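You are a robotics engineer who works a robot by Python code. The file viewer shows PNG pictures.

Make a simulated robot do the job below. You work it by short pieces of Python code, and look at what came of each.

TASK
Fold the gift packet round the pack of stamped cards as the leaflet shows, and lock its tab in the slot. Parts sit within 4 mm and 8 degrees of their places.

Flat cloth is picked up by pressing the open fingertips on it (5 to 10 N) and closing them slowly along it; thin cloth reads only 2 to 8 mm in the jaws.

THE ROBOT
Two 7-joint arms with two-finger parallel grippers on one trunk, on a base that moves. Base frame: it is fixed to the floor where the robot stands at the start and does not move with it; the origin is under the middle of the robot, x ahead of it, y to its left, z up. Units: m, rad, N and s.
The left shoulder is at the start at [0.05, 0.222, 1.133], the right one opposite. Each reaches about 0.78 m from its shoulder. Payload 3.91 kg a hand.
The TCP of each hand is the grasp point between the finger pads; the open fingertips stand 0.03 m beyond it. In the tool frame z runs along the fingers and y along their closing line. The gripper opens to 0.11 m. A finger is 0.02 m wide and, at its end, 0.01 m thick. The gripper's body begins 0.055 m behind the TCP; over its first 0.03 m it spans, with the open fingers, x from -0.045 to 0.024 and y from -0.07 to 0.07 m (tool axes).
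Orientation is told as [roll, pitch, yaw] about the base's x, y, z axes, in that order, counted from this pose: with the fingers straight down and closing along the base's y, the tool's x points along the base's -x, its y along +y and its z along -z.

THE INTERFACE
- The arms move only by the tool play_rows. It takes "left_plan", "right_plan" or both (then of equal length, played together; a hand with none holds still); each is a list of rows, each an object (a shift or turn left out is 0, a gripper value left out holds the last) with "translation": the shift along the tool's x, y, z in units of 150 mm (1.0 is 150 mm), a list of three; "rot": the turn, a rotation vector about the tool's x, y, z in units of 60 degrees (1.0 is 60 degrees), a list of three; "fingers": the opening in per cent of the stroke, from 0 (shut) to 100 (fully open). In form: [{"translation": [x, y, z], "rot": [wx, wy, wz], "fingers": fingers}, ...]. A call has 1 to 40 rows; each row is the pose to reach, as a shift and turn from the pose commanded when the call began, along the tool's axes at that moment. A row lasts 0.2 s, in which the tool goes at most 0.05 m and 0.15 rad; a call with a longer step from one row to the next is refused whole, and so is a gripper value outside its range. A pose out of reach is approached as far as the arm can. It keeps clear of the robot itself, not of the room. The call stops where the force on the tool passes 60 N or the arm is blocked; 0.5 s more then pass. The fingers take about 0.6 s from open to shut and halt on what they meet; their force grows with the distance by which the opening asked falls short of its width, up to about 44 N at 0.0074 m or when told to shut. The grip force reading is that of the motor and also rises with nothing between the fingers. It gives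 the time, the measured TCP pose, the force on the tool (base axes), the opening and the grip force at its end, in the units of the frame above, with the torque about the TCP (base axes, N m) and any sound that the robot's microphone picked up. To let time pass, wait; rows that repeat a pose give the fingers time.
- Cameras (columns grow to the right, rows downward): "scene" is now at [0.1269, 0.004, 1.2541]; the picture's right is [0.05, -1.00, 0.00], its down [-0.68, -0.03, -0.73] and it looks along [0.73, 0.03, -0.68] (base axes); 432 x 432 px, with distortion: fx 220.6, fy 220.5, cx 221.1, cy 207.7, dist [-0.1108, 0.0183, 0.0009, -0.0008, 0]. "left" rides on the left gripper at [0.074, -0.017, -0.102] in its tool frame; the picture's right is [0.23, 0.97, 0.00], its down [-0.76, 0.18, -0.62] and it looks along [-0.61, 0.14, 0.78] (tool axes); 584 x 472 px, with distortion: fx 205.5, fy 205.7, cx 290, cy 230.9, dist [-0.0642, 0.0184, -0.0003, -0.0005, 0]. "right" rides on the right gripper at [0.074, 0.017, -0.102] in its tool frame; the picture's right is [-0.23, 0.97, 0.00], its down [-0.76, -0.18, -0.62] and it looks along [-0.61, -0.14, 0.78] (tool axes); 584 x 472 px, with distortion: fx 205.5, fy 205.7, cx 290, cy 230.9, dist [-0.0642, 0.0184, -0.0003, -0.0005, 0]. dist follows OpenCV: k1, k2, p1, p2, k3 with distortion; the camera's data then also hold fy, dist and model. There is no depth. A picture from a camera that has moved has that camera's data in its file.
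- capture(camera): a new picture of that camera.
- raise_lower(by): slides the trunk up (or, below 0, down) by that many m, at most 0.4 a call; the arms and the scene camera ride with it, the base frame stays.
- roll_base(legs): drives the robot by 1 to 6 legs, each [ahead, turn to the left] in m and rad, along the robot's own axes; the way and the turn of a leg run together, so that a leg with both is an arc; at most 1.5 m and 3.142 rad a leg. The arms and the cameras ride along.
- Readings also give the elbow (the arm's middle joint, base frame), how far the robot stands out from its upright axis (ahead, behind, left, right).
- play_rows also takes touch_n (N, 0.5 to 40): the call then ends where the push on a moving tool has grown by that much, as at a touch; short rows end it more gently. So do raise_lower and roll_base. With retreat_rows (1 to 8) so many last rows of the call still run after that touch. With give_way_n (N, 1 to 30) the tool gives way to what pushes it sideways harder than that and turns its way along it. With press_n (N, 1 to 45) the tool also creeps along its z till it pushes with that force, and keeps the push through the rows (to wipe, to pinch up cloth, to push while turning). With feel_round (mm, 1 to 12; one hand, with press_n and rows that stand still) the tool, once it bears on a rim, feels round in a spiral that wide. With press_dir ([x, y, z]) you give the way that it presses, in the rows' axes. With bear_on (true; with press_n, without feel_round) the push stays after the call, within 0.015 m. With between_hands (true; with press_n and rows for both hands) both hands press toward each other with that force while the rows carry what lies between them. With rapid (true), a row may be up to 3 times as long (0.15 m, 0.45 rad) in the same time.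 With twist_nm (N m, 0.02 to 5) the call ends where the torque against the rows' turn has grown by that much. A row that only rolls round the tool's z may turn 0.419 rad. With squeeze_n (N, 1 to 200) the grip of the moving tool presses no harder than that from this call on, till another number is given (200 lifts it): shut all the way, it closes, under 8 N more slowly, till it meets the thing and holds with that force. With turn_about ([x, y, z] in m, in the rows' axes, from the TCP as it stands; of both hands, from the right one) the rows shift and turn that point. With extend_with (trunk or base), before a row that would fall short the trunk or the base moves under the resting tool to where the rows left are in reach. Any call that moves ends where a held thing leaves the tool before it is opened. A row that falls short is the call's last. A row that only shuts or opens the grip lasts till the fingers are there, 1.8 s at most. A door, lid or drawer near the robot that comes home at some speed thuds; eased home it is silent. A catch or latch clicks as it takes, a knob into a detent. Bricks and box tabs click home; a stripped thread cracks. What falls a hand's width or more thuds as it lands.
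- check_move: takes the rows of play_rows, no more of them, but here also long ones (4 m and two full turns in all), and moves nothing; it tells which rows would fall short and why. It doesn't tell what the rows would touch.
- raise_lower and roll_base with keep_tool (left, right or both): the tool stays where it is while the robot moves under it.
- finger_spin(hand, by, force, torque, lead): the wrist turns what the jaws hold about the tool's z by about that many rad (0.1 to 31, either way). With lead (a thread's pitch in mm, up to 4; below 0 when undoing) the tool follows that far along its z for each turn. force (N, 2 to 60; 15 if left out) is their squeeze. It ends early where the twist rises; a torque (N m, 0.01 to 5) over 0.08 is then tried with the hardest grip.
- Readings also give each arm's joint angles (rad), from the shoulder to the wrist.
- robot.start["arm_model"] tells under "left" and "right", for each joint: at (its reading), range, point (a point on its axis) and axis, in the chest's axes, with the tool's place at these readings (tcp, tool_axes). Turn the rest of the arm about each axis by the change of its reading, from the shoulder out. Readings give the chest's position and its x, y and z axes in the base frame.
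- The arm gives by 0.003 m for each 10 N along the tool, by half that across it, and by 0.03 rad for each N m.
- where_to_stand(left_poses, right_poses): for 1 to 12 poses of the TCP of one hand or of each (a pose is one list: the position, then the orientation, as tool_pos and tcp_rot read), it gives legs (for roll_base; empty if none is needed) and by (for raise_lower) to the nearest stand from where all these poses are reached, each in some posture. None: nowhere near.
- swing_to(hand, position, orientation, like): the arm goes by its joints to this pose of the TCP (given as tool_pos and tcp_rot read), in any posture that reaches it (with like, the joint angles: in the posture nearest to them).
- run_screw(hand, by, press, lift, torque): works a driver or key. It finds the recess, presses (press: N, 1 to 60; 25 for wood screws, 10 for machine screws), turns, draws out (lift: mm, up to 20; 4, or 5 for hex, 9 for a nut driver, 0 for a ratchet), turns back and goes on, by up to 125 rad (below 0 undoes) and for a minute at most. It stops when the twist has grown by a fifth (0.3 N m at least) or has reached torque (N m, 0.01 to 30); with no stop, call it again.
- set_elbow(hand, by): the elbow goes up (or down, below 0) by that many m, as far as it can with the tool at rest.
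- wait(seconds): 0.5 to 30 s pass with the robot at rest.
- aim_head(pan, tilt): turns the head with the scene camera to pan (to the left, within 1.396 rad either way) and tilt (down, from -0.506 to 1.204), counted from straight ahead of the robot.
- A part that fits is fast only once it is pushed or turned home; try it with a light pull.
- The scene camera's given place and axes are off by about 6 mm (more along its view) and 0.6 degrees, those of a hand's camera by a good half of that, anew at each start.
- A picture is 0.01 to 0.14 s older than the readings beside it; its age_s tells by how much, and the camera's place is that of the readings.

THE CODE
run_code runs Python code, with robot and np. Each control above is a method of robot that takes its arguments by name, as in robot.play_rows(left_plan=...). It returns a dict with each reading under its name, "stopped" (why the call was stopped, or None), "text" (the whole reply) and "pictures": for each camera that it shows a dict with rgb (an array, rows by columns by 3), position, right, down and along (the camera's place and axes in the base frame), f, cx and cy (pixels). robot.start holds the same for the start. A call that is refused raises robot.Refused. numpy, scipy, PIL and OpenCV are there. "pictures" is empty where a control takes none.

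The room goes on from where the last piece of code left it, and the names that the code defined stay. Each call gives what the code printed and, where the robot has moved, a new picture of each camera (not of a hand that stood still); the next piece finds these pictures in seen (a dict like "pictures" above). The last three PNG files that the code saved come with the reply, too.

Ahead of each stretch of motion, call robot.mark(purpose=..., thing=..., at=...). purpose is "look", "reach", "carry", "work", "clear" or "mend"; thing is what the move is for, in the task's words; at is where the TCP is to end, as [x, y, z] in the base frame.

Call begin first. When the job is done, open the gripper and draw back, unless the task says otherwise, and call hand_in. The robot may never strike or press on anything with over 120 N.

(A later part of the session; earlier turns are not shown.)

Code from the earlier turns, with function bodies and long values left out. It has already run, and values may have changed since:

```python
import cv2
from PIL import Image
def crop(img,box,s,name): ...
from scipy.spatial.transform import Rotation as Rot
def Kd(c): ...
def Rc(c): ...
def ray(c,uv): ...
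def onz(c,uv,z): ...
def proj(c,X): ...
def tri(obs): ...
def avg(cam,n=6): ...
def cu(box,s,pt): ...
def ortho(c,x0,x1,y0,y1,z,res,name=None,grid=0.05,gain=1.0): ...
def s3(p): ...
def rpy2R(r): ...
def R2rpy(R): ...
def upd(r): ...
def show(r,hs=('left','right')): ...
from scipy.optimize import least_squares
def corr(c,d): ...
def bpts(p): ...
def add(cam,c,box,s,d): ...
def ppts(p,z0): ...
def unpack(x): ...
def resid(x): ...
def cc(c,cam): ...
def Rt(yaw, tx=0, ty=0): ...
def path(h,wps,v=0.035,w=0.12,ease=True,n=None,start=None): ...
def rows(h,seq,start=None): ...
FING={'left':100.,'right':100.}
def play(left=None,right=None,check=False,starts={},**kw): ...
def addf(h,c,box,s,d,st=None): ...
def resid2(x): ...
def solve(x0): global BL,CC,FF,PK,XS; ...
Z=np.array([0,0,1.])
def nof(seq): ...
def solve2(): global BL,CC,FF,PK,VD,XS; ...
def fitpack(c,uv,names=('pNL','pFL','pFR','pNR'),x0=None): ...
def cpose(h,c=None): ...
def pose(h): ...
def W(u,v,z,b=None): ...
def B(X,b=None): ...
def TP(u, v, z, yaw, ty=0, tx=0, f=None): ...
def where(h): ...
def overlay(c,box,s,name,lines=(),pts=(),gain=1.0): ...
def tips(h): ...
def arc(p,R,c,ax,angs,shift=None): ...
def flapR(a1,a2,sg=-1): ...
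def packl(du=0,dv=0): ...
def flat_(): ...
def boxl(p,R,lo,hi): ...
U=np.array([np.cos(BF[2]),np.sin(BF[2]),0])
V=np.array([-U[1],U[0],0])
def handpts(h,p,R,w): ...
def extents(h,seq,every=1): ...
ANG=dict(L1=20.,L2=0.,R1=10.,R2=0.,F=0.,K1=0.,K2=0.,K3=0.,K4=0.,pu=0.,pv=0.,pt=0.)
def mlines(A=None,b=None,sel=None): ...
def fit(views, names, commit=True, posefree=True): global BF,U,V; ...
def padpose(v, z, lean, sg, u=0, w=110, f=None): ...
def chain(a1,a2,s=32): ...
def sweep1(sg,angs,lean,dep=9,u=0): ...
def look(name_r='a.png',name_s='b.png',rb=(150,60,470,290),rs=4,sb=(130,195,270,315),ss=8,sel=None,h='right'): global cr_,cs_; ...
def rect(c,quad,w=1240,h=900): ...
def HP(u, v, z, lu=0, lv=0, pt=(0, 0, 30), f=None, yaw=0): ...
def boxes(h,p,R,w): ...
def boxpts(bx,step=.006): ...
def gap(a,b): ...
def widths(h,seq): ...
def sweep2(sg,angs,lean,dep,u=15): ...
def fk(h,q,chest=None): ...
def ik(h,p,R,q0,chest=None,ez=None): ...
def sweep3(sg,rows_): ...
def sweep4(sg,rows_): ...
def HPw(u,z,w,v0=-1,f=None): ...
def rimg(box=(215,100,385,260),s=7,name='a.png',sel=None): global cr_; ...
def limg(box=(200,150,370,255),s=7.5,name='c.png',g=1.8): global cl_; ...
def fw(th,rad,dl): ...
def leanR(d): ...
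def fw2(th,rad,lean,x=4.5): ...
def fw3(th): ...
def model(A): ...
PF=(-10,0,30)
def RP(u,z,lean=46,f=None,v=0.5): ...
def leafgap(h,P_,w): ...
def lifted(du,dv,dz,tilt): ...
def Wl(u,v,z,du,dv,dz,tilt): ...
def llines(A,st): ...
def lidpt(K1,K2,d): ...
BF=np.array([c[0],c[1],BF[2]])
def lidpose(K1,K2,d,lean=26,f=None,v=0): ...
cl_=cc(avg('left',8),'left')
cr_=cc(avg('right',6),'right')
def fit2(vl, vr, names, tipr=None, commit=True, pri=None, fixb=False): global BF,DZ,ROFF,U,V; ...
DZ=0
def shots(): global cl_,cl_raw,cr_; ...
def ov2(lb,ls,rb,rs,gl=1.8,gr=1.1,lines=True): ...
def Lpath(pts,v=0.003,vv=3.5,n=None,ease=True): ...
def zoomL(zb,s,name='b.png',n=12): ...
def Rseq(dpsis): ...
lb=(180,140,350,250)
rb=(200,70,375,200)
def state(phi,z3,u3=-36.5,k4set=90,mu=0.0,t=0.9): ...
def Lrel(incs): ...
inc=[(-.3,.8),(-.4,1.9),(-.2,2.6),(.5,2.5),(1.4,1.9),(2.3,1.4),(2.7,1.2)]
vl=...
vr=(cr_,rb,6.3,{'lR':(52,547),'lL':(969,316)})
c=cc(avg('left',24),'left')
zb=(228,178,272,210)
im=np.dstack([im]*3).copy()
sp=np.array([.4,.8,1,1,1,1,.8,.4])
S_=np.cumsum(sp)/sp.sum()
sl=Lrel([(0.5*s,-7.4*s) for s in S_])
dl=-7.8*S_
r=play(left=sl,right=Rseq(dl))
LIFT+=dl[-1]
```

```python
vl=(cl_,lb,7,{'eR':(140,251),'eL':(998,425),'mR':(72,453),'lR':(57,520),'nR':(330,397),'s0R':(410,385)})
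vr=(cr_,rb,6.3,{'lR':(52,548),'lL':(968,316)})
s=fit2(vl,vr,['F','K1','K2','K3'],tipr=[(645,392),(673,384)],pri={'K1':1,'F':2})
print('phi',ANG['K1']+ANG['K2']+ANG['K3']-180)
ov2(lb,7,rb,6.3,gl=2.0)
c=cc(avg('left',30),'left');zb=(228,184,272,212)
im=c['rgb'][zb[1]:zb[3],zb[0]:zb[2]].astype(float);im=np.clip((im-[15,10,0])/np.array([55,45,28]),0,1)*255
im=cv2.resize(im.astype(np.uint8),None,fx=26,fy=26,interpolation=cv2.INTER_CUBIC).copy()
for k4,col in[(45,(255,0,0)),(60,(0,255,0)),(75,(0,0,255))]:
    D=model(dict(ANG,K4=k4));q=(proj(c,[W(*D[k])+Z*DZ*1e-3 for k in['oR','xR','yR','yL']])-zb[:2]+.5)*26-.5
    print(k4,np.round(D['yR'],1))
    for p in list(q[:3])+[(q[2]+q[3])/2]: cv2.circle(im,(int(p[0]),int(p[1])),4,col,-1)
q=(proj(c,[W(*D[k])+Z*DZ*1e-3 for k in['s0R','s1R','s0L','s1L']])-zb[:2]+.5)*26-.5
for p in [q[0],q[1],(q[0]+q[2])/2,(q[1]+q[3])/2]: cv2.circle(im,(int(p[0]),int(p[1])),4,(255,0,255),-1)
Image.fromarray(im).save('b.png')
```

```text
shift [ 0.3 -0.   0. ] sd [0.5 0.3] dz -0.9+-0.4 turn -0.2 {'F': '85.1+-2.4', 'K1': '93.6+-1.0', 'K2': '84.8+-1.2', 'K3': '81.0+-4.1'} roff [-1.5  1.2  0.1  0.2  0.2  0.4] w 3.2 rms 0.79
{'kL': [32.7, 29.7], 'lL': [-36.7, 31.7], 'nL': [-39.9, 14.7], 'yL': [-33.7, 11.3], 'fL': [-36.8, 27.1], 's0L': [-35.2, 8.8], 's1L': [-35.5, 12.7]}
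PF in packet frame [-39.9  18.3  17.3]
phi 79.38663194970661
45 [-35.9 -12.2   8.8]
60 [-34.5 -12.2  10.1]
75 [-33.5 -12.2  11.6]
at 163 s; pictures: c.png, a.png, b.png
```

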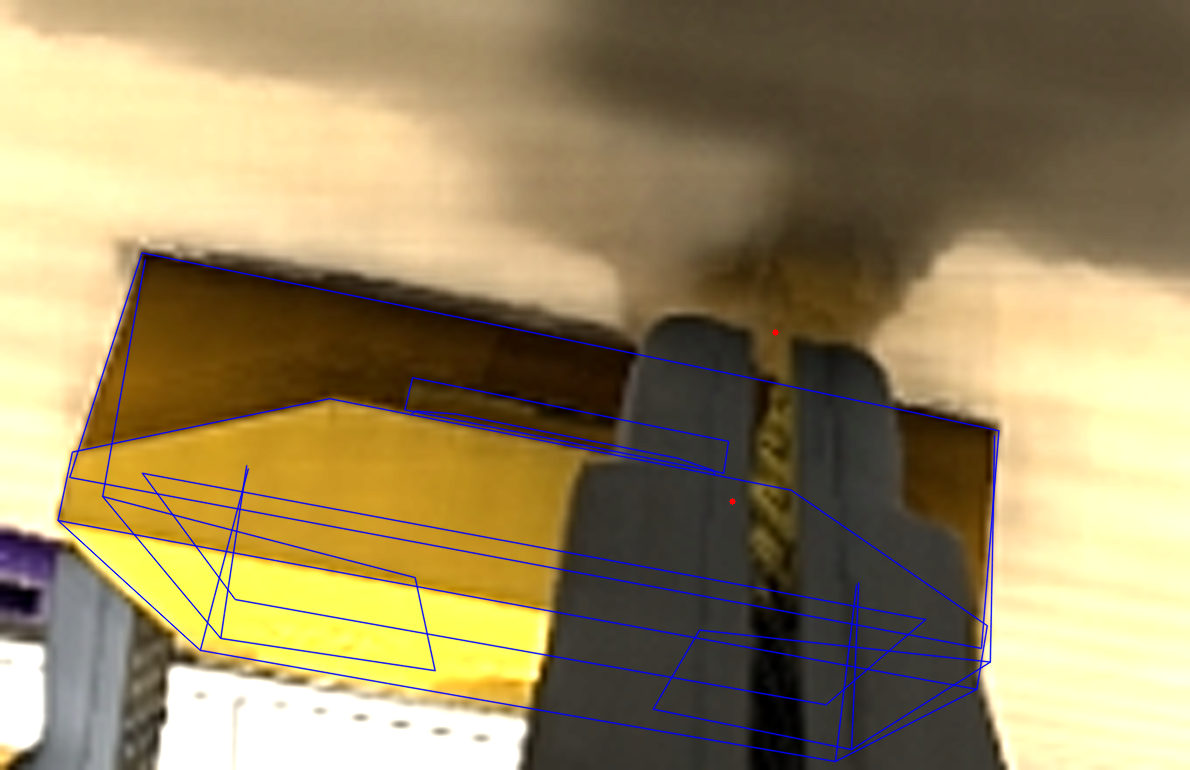

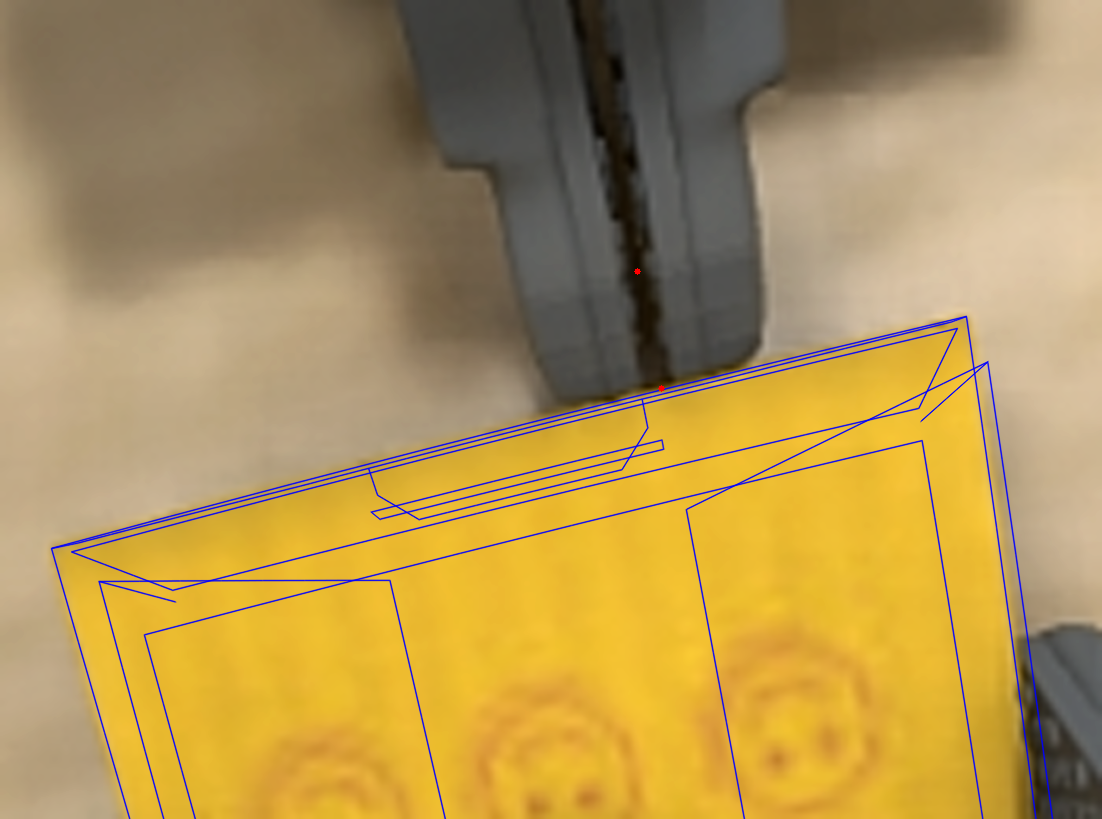

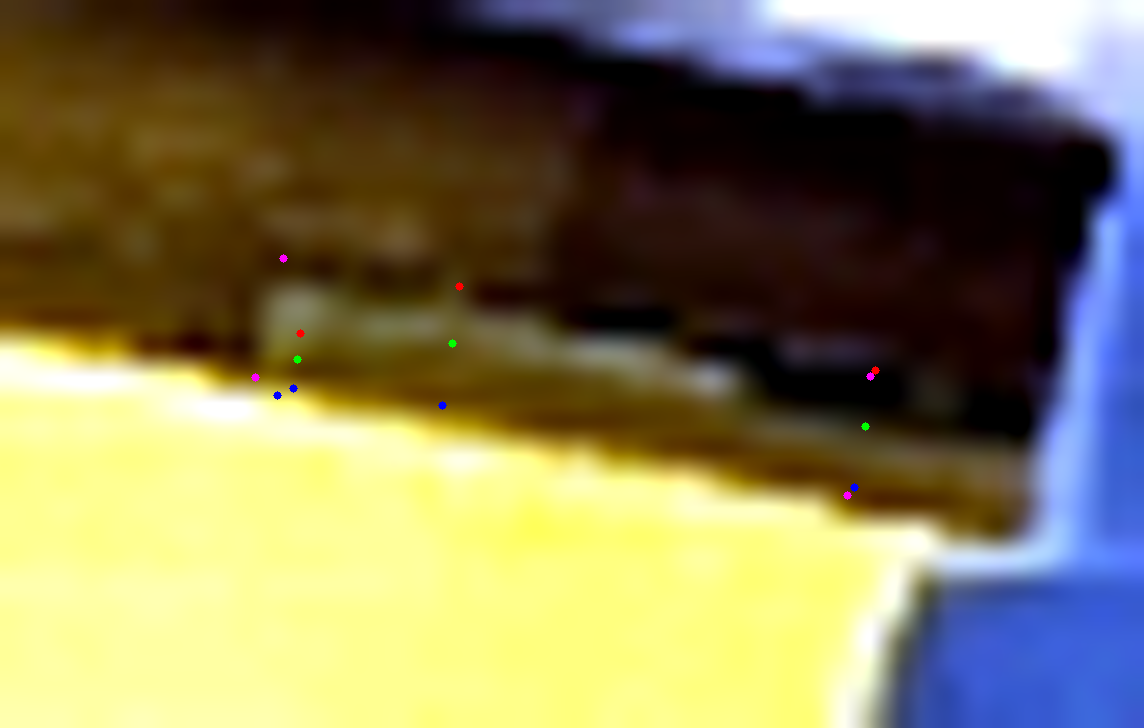

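```python
sp=np.array([.5,1,1,1,.8,.5]);S_=np.cumsum(sp)/sp.sum()
sl=Lrel([(4.9*s,-1.7*s) for s in S_]+[(4.9,-1.7)]);dl=np.r_[-2.6*S_,-2.6]
robot.mark(purpose='work',thing='tab into the slot',at=[float(x) for x in sl[-1][0]])
r=play(left=sl,right=Rseq(dl));LIFT+=dl[-1]
print(r['text'])
for h in('left','right'):F=np.array(r[h+'_contact_force']);print(h,round(F@U,1),round(F@V,1),F[2])
shots();ANG.update(K2=86.7,K3=92,K4=66,F=88)
ov2(lb,7,rb,6.3,gl=2.0,lines=False);zoomL((220,170,275,212),20,n=16)
```

```text
t 164.7 stopped: None
left [0.5842, 0.1698, 0.8523] [-0.002, -0.66, -0.309] F [-4.2, 1.6, -0.6] M [0.0, 0.06, -0.01] w 0.0024 g 0.0 el [0.3446, 0.4584, 1.0586] q [1.557, 0.565, -1.792, 2.136, -2.288, 1.0, -2.056]
right [0.6539, 0.1299, 0.8685] [-0.001, 0.394, -0.307] F [3.4, -1.8, 1.1] M [0.02, -0.09, -0.06] w 0.095 g 12.4 el [0.6409, -0.1696, 1.0574] q [1.529, 0.429, -1.583, 1.361, -1.208, 1.504, -1.506]
  > left joints allow a turn about the tool's z of: [1.92, -6.109]
  > right joints allow a turn about the tool's z of: [4.887, -1.396]
  > heard: click
clock: 164.7
left_tool_pos: [0.5842, 0.1698, 0.8523]
left_tcp_rot: [-0.002, -0.66, -0.309]
left_contact_force: [-4.2, 1.6, -0.6]
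left_moment: [0.0, 0.06, -0.01]
left_gripper_width: 0.0024
left_gripper_force: 0.0
left_joint angles: [1.557, 0.565, -1.792, 2.136, -2.288, 1.0, -2.056]
left_elbow: [0.3446, 0.4584, 1.0586]
right_tool_pos: [0.6539, 0.1299, 0.8685]
right_tcp_rot: [-0.001, 0.394, -0.307]
right_contact_force: [3.4, -1.8, 1.1]
right_moment: [0.02, -0.09, -0.06]
right_gripper_width: 0.095
right_gripper_force: 12.4
right_joint angles: [1.529, 0.429, -1.583, 1.361, -1.208, 1.504, -1.506]
right_elbow: [0.6409, -0.1696, 1.0574]
left joints allow a turn about the tool's z of: [1.92, -6.109]
right joints allow a turn about the tool's z of: [4.887, -1.396]
trunk travel left (down, up): [-0.31, 0.173]
robot x, y, heading: [0.2102, -0.0006, 0.416]
stands out: [0.572, 0.293, 0.428, 0.39]
chest position: [0.2079, -0.0023, 1.0682]
chest axes: [[0.9146, 0.4044, 0.0001], [-0.4044, 0.9146, -0.0001], [-0.0001, 0.0001, 1.0]]
head pan, tilt: [0.047, 0.752]
heard: click
left -4.5 0.2 -0.6
right 3.8 -0.7 1.1
at 165 s; pictures: scene, left, c.png, a.png, b.png
```

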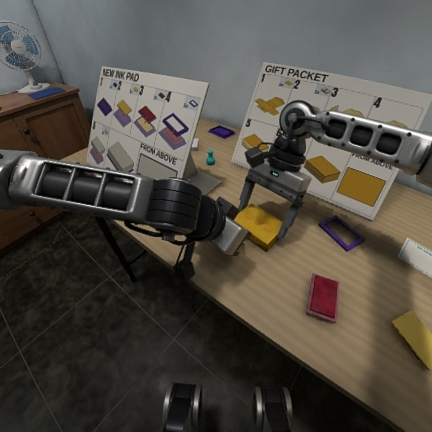

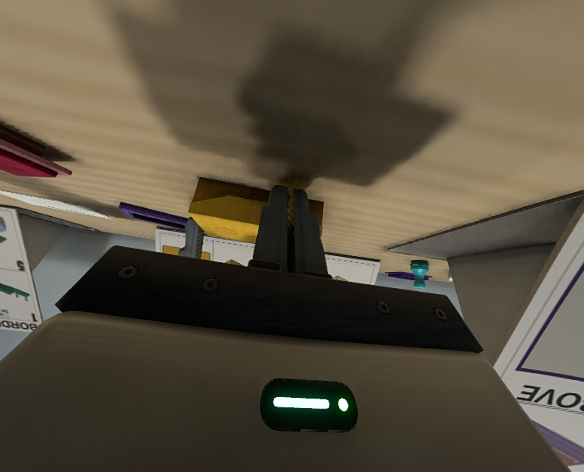

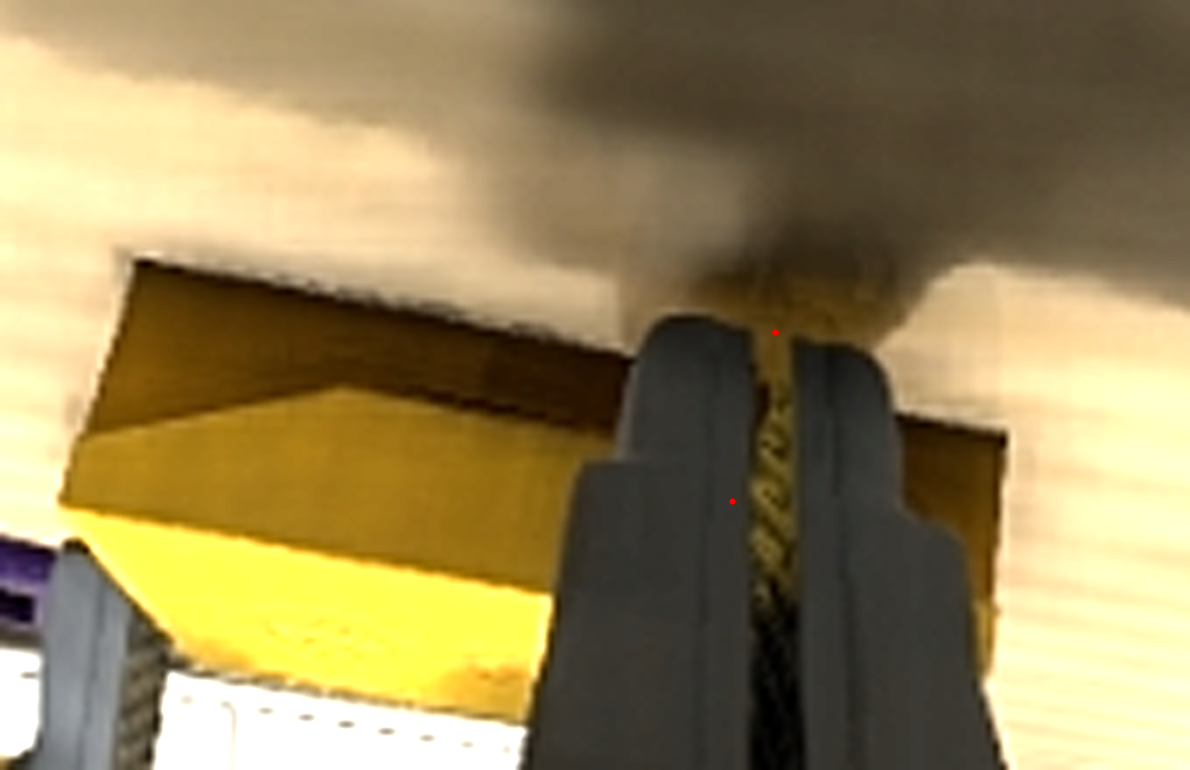

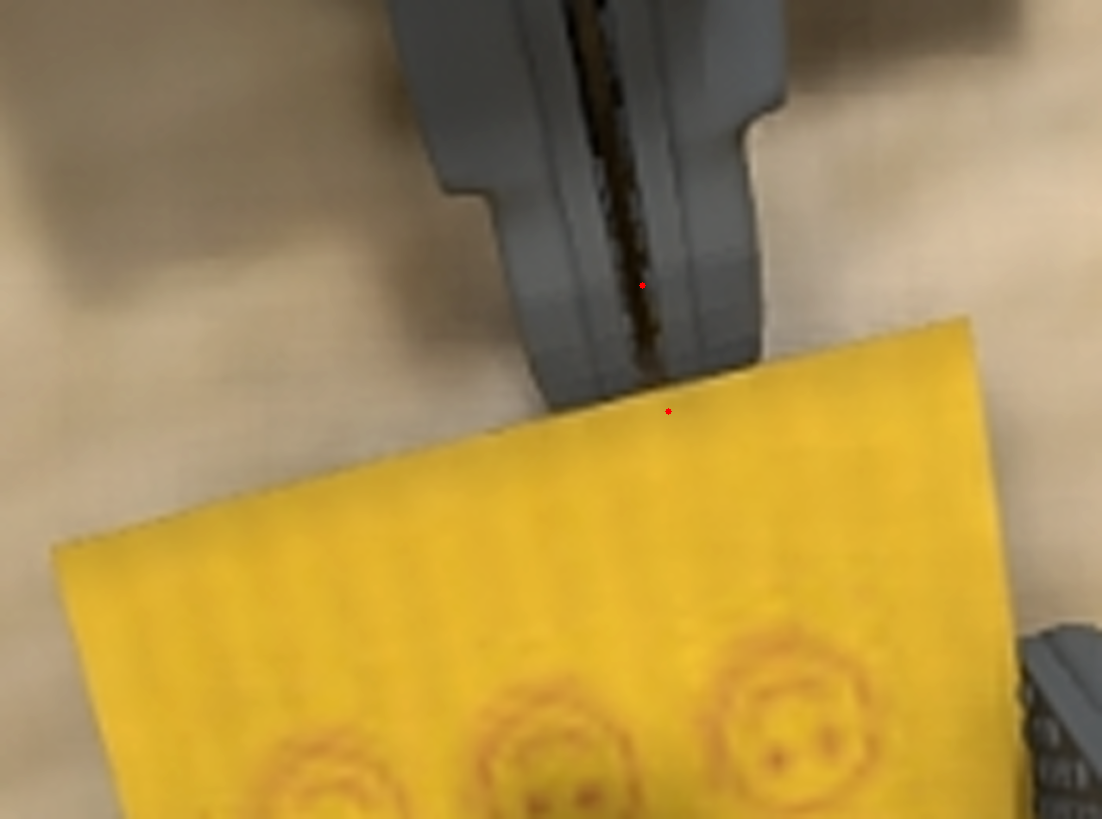

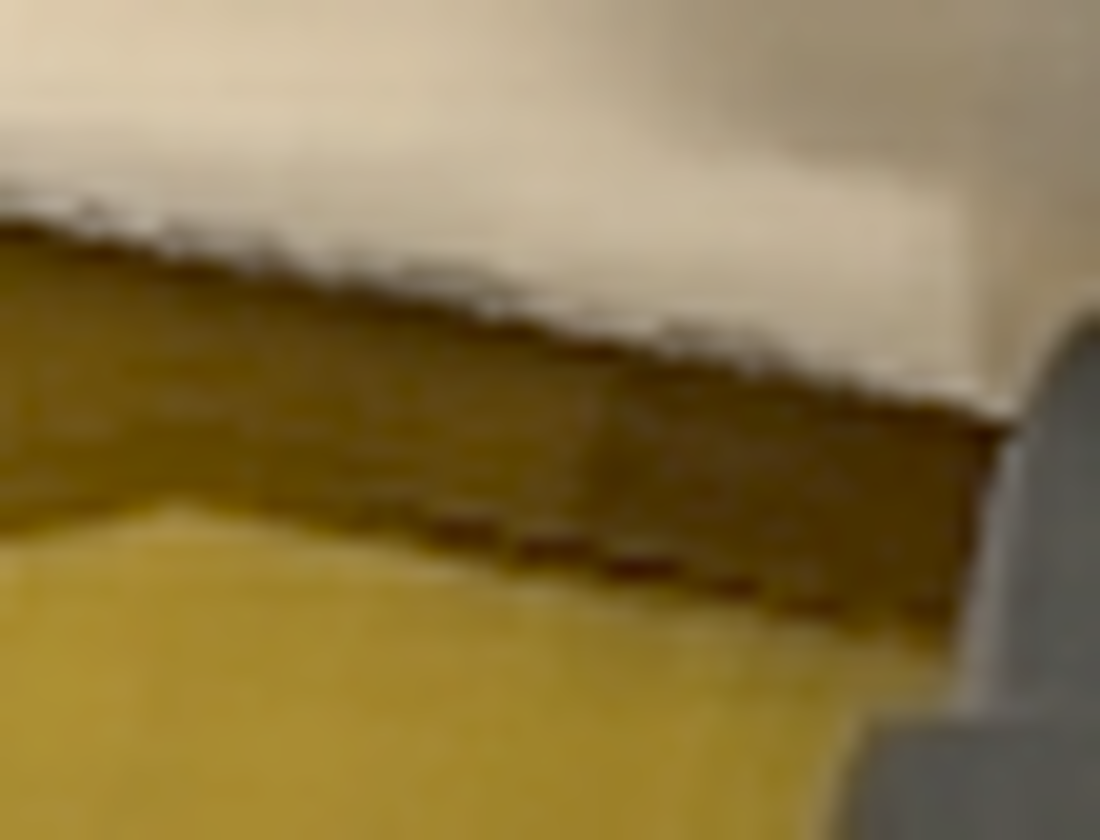

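```python
vl=(cl_,lb,7,{'eR':(135,259),'eL':(1007,433),'mR':(76,439),'lR':(58,503),'nR':(338,386)})
vr=(cr_,rb,6.3,{'lR':(52,548),'lL':(968,316)})
s=fit2(vl,vr,['K1','K2','K3'],pri={'K1':1})
print('phi',ANG['K1']+ANG['K2']+ANG['K3']-180)
ov2(lb,7,rb,6.3,gl=2.0)
```

```text
shift [1.3 0.5 0. ] sd [0.5 0.3] dz -0.7+-0.3 turn 0.4 {'K1': '93.6+-0.9', 'K2': '87.2+-1.0', 'K3': '87.9+-3.0'} roff [-2.6  0.8 -0.1 -0.  -0.  -0.3] w 4.0 rms 0.38
{'kL': [32.7, 29.7], 'lL': [-36.7, 28.8], 'nL': [-37.1, 11.5], 'yL': [-30.7, 8.5], 'fL': [-35.4, 27.2], 's0L': [-34.8, 8.8], 's1L': [-34.9, 12.7]}
PF in packet frame [-37.3  18.   15.7]
phi 88.72644546259448
at 165 s; pictures: c.png, a.png
```

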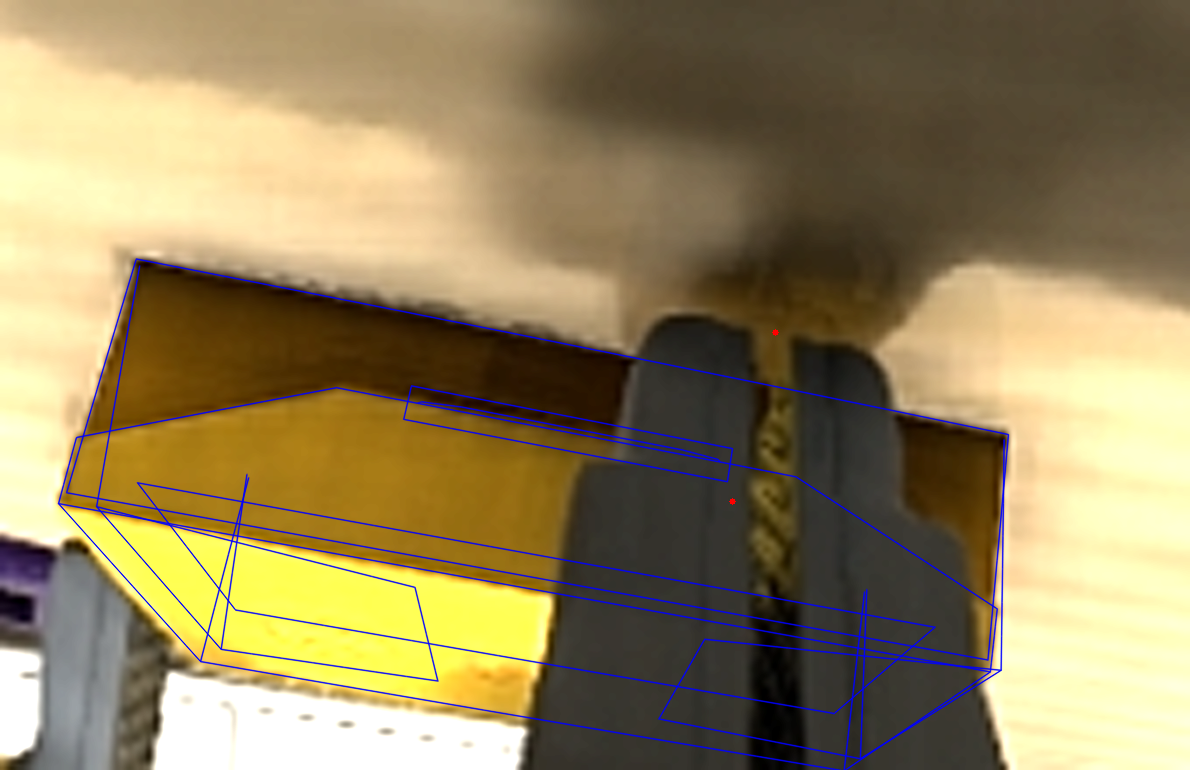

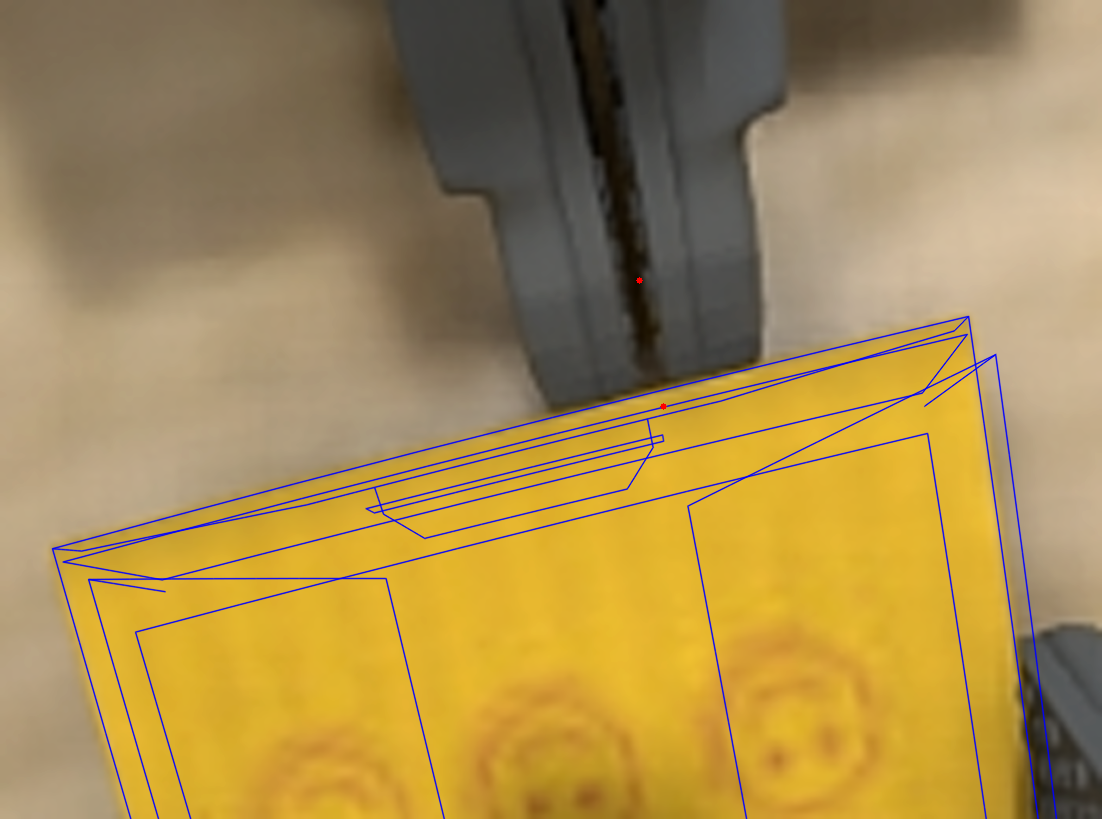

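```python
sl=nof(path('left',[HP(-46,18,18.5+DZ,-38,0,PF),HP(-64,18,40+DZ,-38,0,PF)],v=0.007))
robot.mark(purpose='clear',thing='gift packet',at=[float(x) for x in sl[-1][0]])
r=play(left=sl)
for h in('left','right'):F=np.array(r[h+'_contact_force']);print(h,round(F@U,1),round(F@V,1),F[2])
shots()
lb=(190,125,340,225)
ov2(lb,8,rb,6.3,gl=1.8,lines=False)
```

```text
t 166.6 stopped: None
left [0.5612, 0.178, 0.8774] [0.0, -0.663, -0.311] F [0.0, 0.0, 0.5] M [0.01, 0.02, 0.0] w 0.0024 g 0.1 el [0.3292, 0.4692, 1.0737] q [1.607, 0.641, -1.768, 2.253, -2.244, 1.042, -2.047]
  > left joints allow a turn about the tool's z of: [1.92, -6.109]
left 0.0 0.0 0.5
right -0.1 0.3 0.4
at 167 s; pictures: scene, left, c.png, a.png
```

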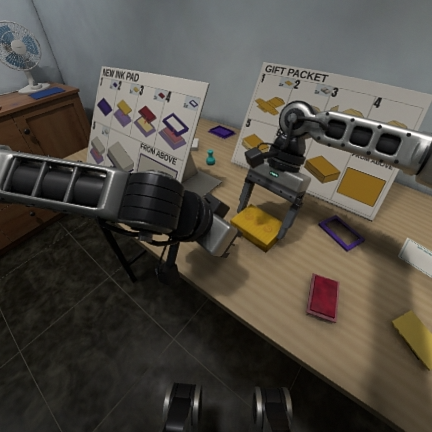

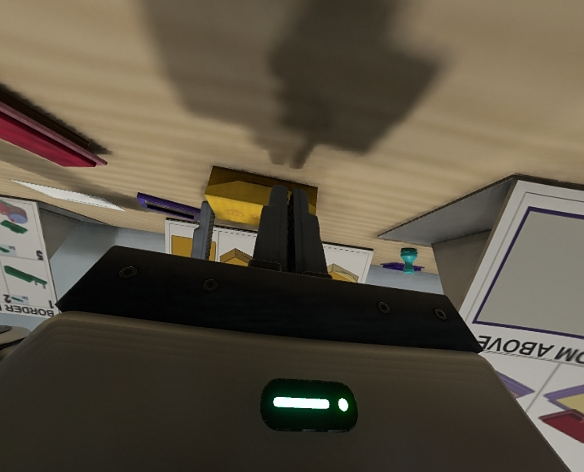

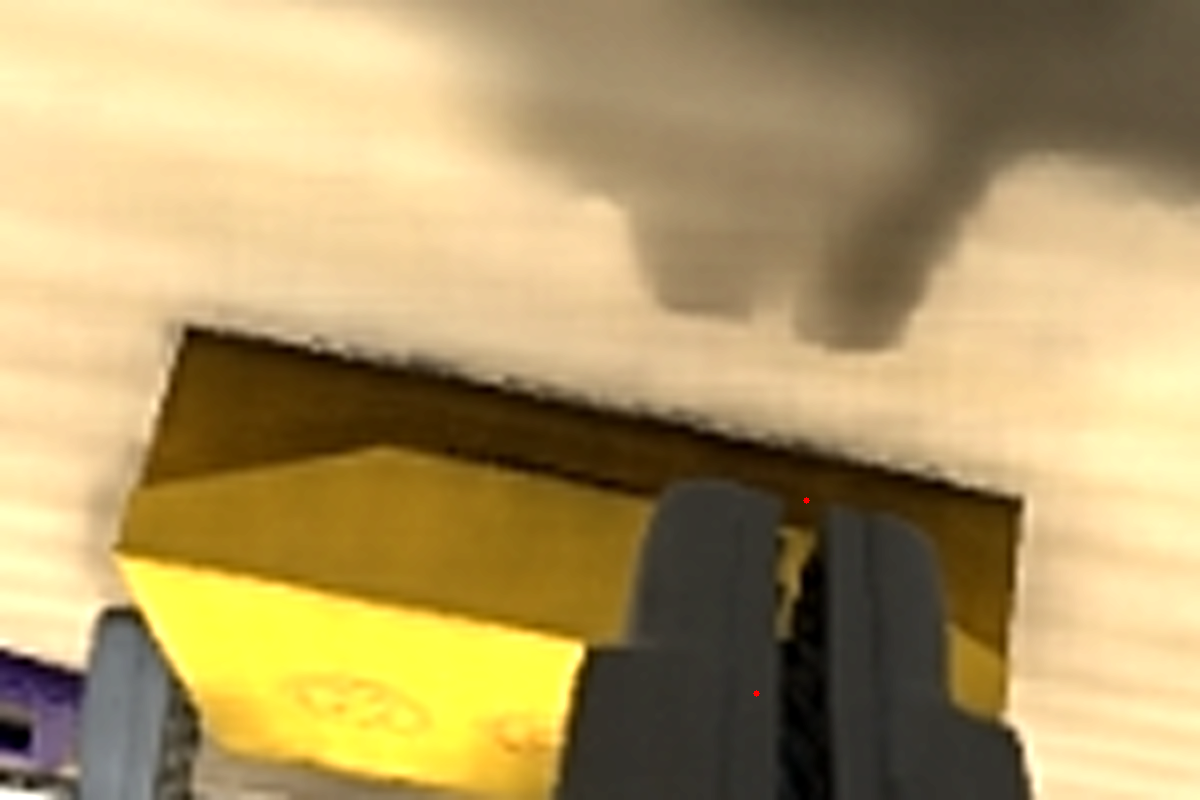

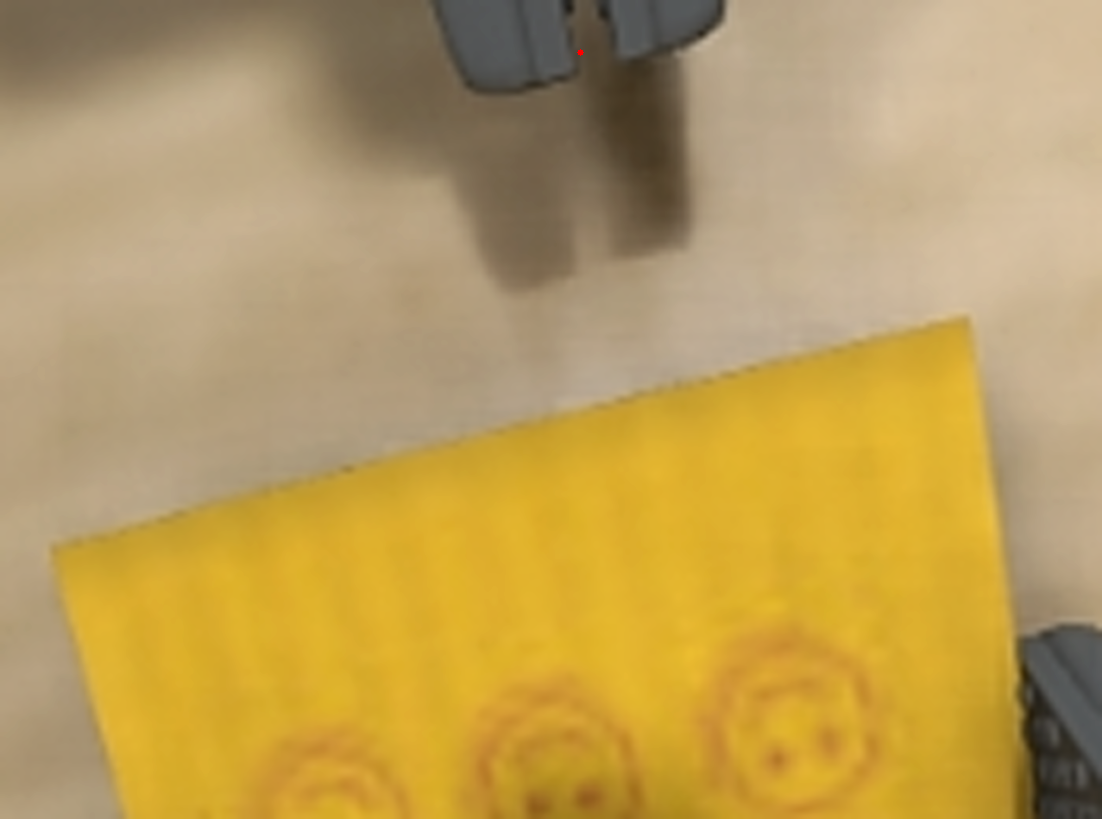

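```python
prq,Rrq=pose('right');plq,Rlq=pose('left')
up=(prq+Z*0.035+U*0.008,Rrq,None)
sr=[(prq,Rrq,100),(prq,Rrq,None),(prq,Rrq,None)]+nof(path('right',[up],v=0.01))
robot.mark(purpose='clear',thing='gift packet',at=[float(x) for x in up[0]])
r=play(right=sr,left=[(plq,Rlq,100)],squeeze_n=200);FING.update(left=100,right=100)
shots()
lb=(190,125,340,250);rb=(205,110,385,280)
ov2(lb,7,rb,5.5,gl=1.6,lines=False)
cs=cc(avg('scene',8),'scene');overlay(cs,(215,190,300,265),12,'b.png',[],[],1.4)
```

```text
t 169.5 stopped: None
left [0.5614, 0.1781, 0.8774] [-0.008, -0.667, -0.297] F [0.3, 0.5, -0.1] M [-0.02, -0.03, 0.05] w 0.1104 g 0.1 el [0.328, 0.4699, 1.0716] q [1.602, 0.642, -1.765, 2.255, -2.253, 1.042, -2.035]
right [0.6608, 0.1275, 0.9048] [-0.002, 0.399, -0.301] F [-0.8, 0.1, 0.3] M [0.0, -0.02, 0.02] w 0.1101 g 0.0 el [0.6447, -0.1703, 1.0692] q [1.58, 0.431, -1.548, 1.34, -1.169, 1.576, -1.508]
  > left joints allow a turn about the tool's z of: [1.92, -6.109]
  > right joints allow a turn about the tool's z of: [4.887, -1.571]
at 169 s; pictures: scene, right, left, c.png, a.png, b.png
```

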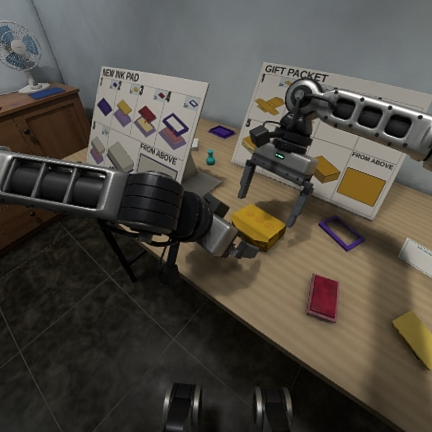

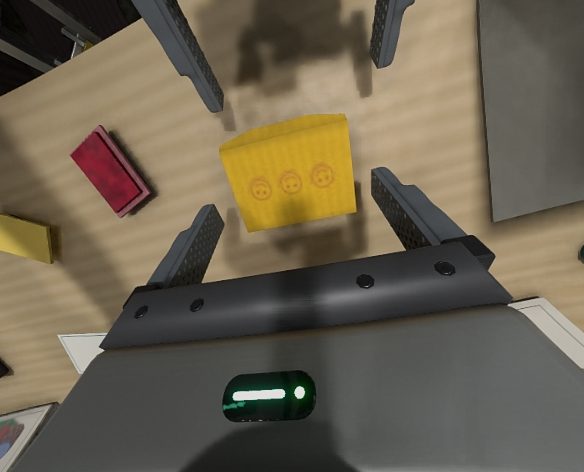

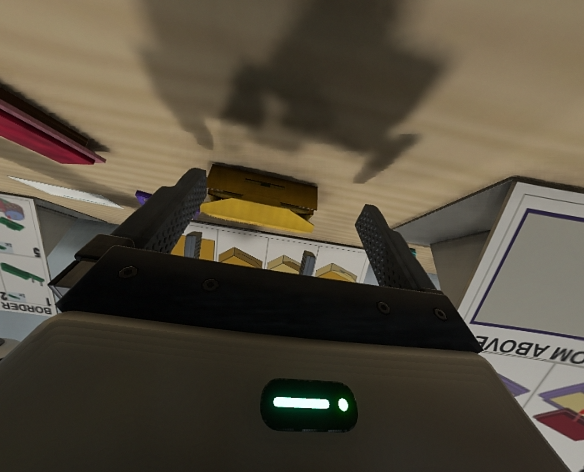

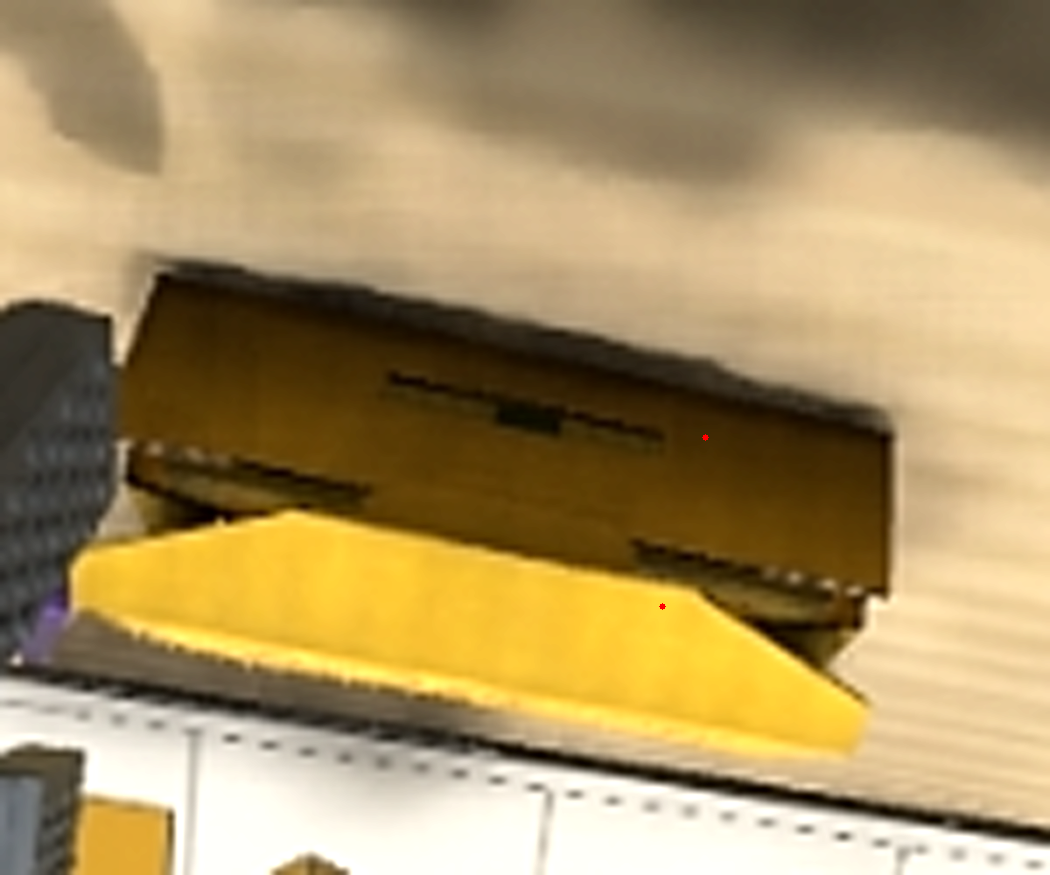

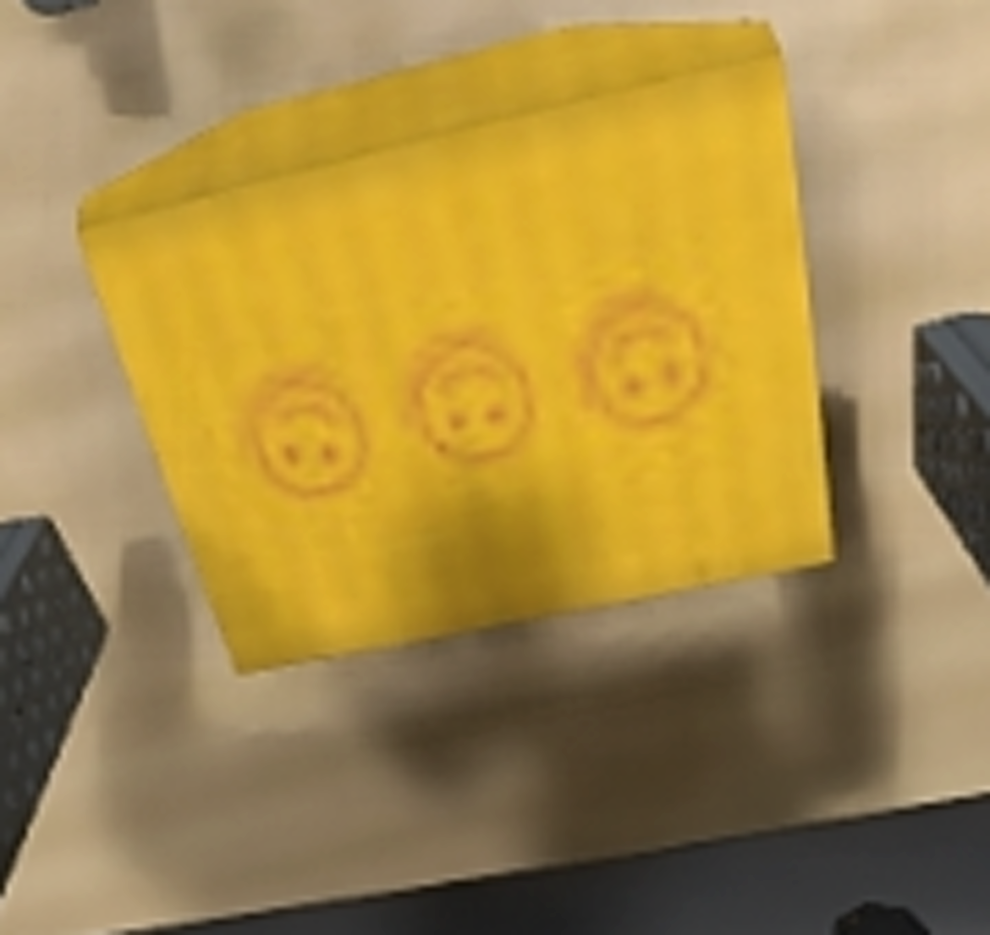

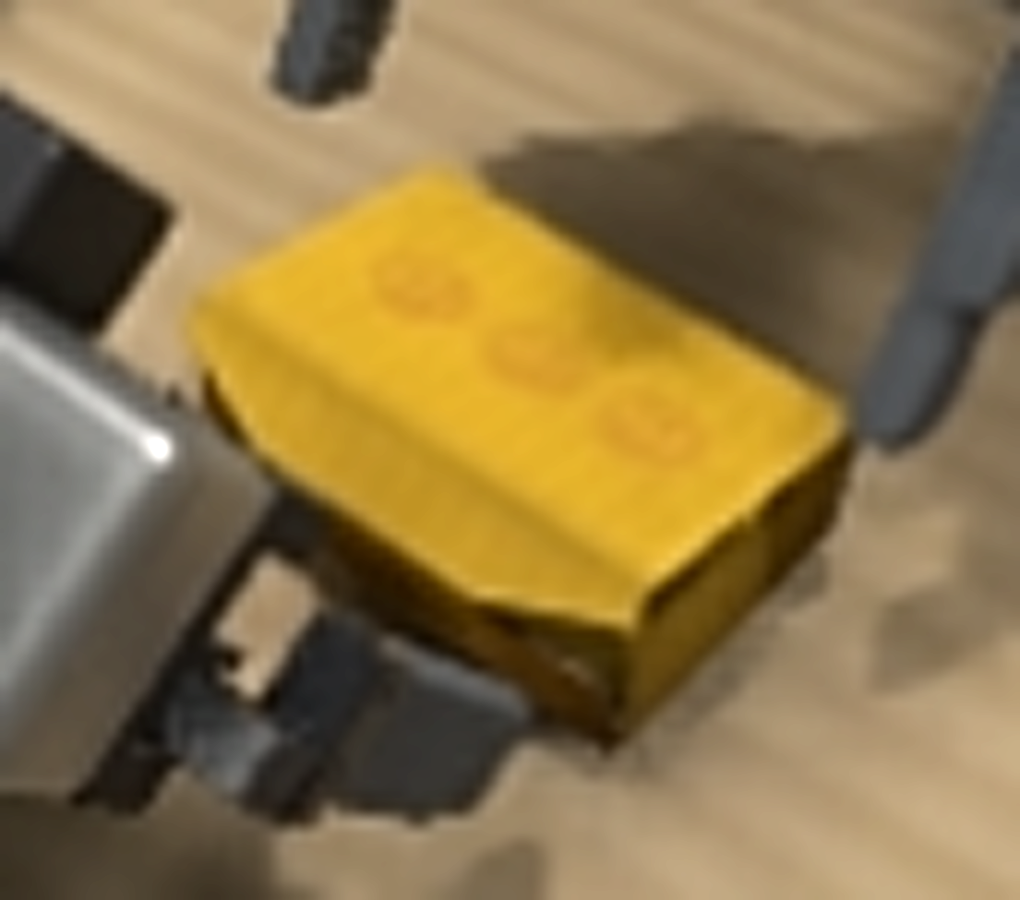

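```python
A0=dict(ANG);BF0=BF.copy()
# state with left off, right still holding (left camera had not moved since)
vl=(cl_,(190,125,340,225),8,{'eR':(186,326),'eL':(1021,498),'mR':(137,491),'lR':(114,549),'nR':(383,446),'mL':(1006,660)})
def fitL(vl,names,pri):
    def f(x):
        A=dict(ANG);A.update(zip(names,x[6:]));D=model(A);c,box,s,d=vl
        Q=Rot.from_rotvec(x[3:6]*1e-2).as_matrix();c0=W(-35,0,15)
        r=list(((proj(c,[(W(*D[k])-c0)@Q.T+c0+x[:3]*1e-3 for k in d])-np.array([cu(box,s,p) for p in d.values()]))/.25).ravel())
        return np.array(r+list(x[:3]/3)+list(x[3:6]/1)+[(A[k]-ANG[k])/pri.get(k,60) for k in names])
    s=least_squares(f,np.r_[np.zeros(6),[ANG[k] for k in names]]);sd=np.sqrt(np.diag(np.linalg.pinv(s.jac.T@s.jac)))
    print({k:'%.1f+-%.1f'%(s.x[6+i],sd[6+i]) for i,k in enumerate(names)},s.x[:6].round(1),np.sqrt(np.mean(s.fun**2)).round(2))
fitL(vl,['K1','K2','K3'],{'K1':.6,'K2':.6})
ANG.update(K1=90,K2=77,K3=60,F=74,K4=65)
vl=(cl_,lb,7,{'eR':(158,272),'eL':(893,433),'fL':(888,596),'s0R':(389,376),'s1R':(385,397),'s0L':(664,436),'s1L':(662,457),'mR':(78,552),'lR':(68,603),'nR':(290,510),'nL':(695,592),'mL':(869,703),'lL':(853,756)})
vr=(cr_,rb,5.5,{'lR':(79,232),'lL':(783,55),'mR':(80,200),'mL':(770,22),'nR':(243,117),'nL':(572,25),'kR':(238,674),'kL':(833,560),'fL':(747,20)})
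s=fit2(vl,vr,['F','K1','K2','K3'])
print('phi',ANG['K1']+ANG['K2']+ANG['K3']-180)
ov2(lb,7,rb,5.5,gl=1.6)
c=cc(avg('left',30),'left');zb=(232,178,292,215)
im=c['rgb'][zb[1]:zb[3],zb[0]:zb[2]].astype(float);im=np.clip((im-[20,12,0])/np.array([55,45,28]),0,1)*255
im=cv2.resize(im.astype(np.uint8),None,fx=19,fy=19,interpolation=cv2.INTER_CUBIC).copy()
for k4,col in[(45,(255,0,0)),(60,(0,255,0)),(75,(0,0,255))]:
    D=model(dict(ANG,K4=k4));q=(proj(c,[W(*D[k])+Z*DZ*1e-3 for k in['oR','xR','yR','yL','xL','oL']])-zb[:2]+.5)*19-.5
    print(k4,np.round(D['yR'],1))
    for p in q: cv2.circle(im,(int(p[0]),int(p[1])),3,col,-1)
Image.fromarray(im).save('b.png')
```

```text
{'K1': '93.8+-0.4', 'K2': '87.2+-0.5', 'K3': '90.8+-1.9'} [-1.4 -1.7 -0.1 -1.   0.2  0.6] 0.81
shift [-2.3 -2.2  0. ] sd [0.7 0.3] dz -0.1+-0.3 turn 0.2 {'F': '74.5+-1.6', 'K1': '88.8+-1.4', 'K2': '79.3+-1.5', 'K3': '57.6+-1.3'} roff [-1.1  2.3 -0.2 -0.4 -0.6 -0. ] w 4.0 rms 0.99
{'kL': [35.1, 29.8], 'lL': [-32.8, 44.1], 'nL': [-44.9, 31.7], 'yL': [-42.4, 25.0], 'fL': [-41.6, 26.2], 's0L': [-36.7, 8.5], 's1L': [-37.8, 12.3]}
PF in packet frame [-60.9  18.4  39.9]
phi 45.69572905997211
45 [-44.8 -12.2  24.6]
60 [-43.  -12.2  24.8]
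75 [-41.3 -12.2  25.6]
at 169 s; pictures: c.png, a.png, b.png
```

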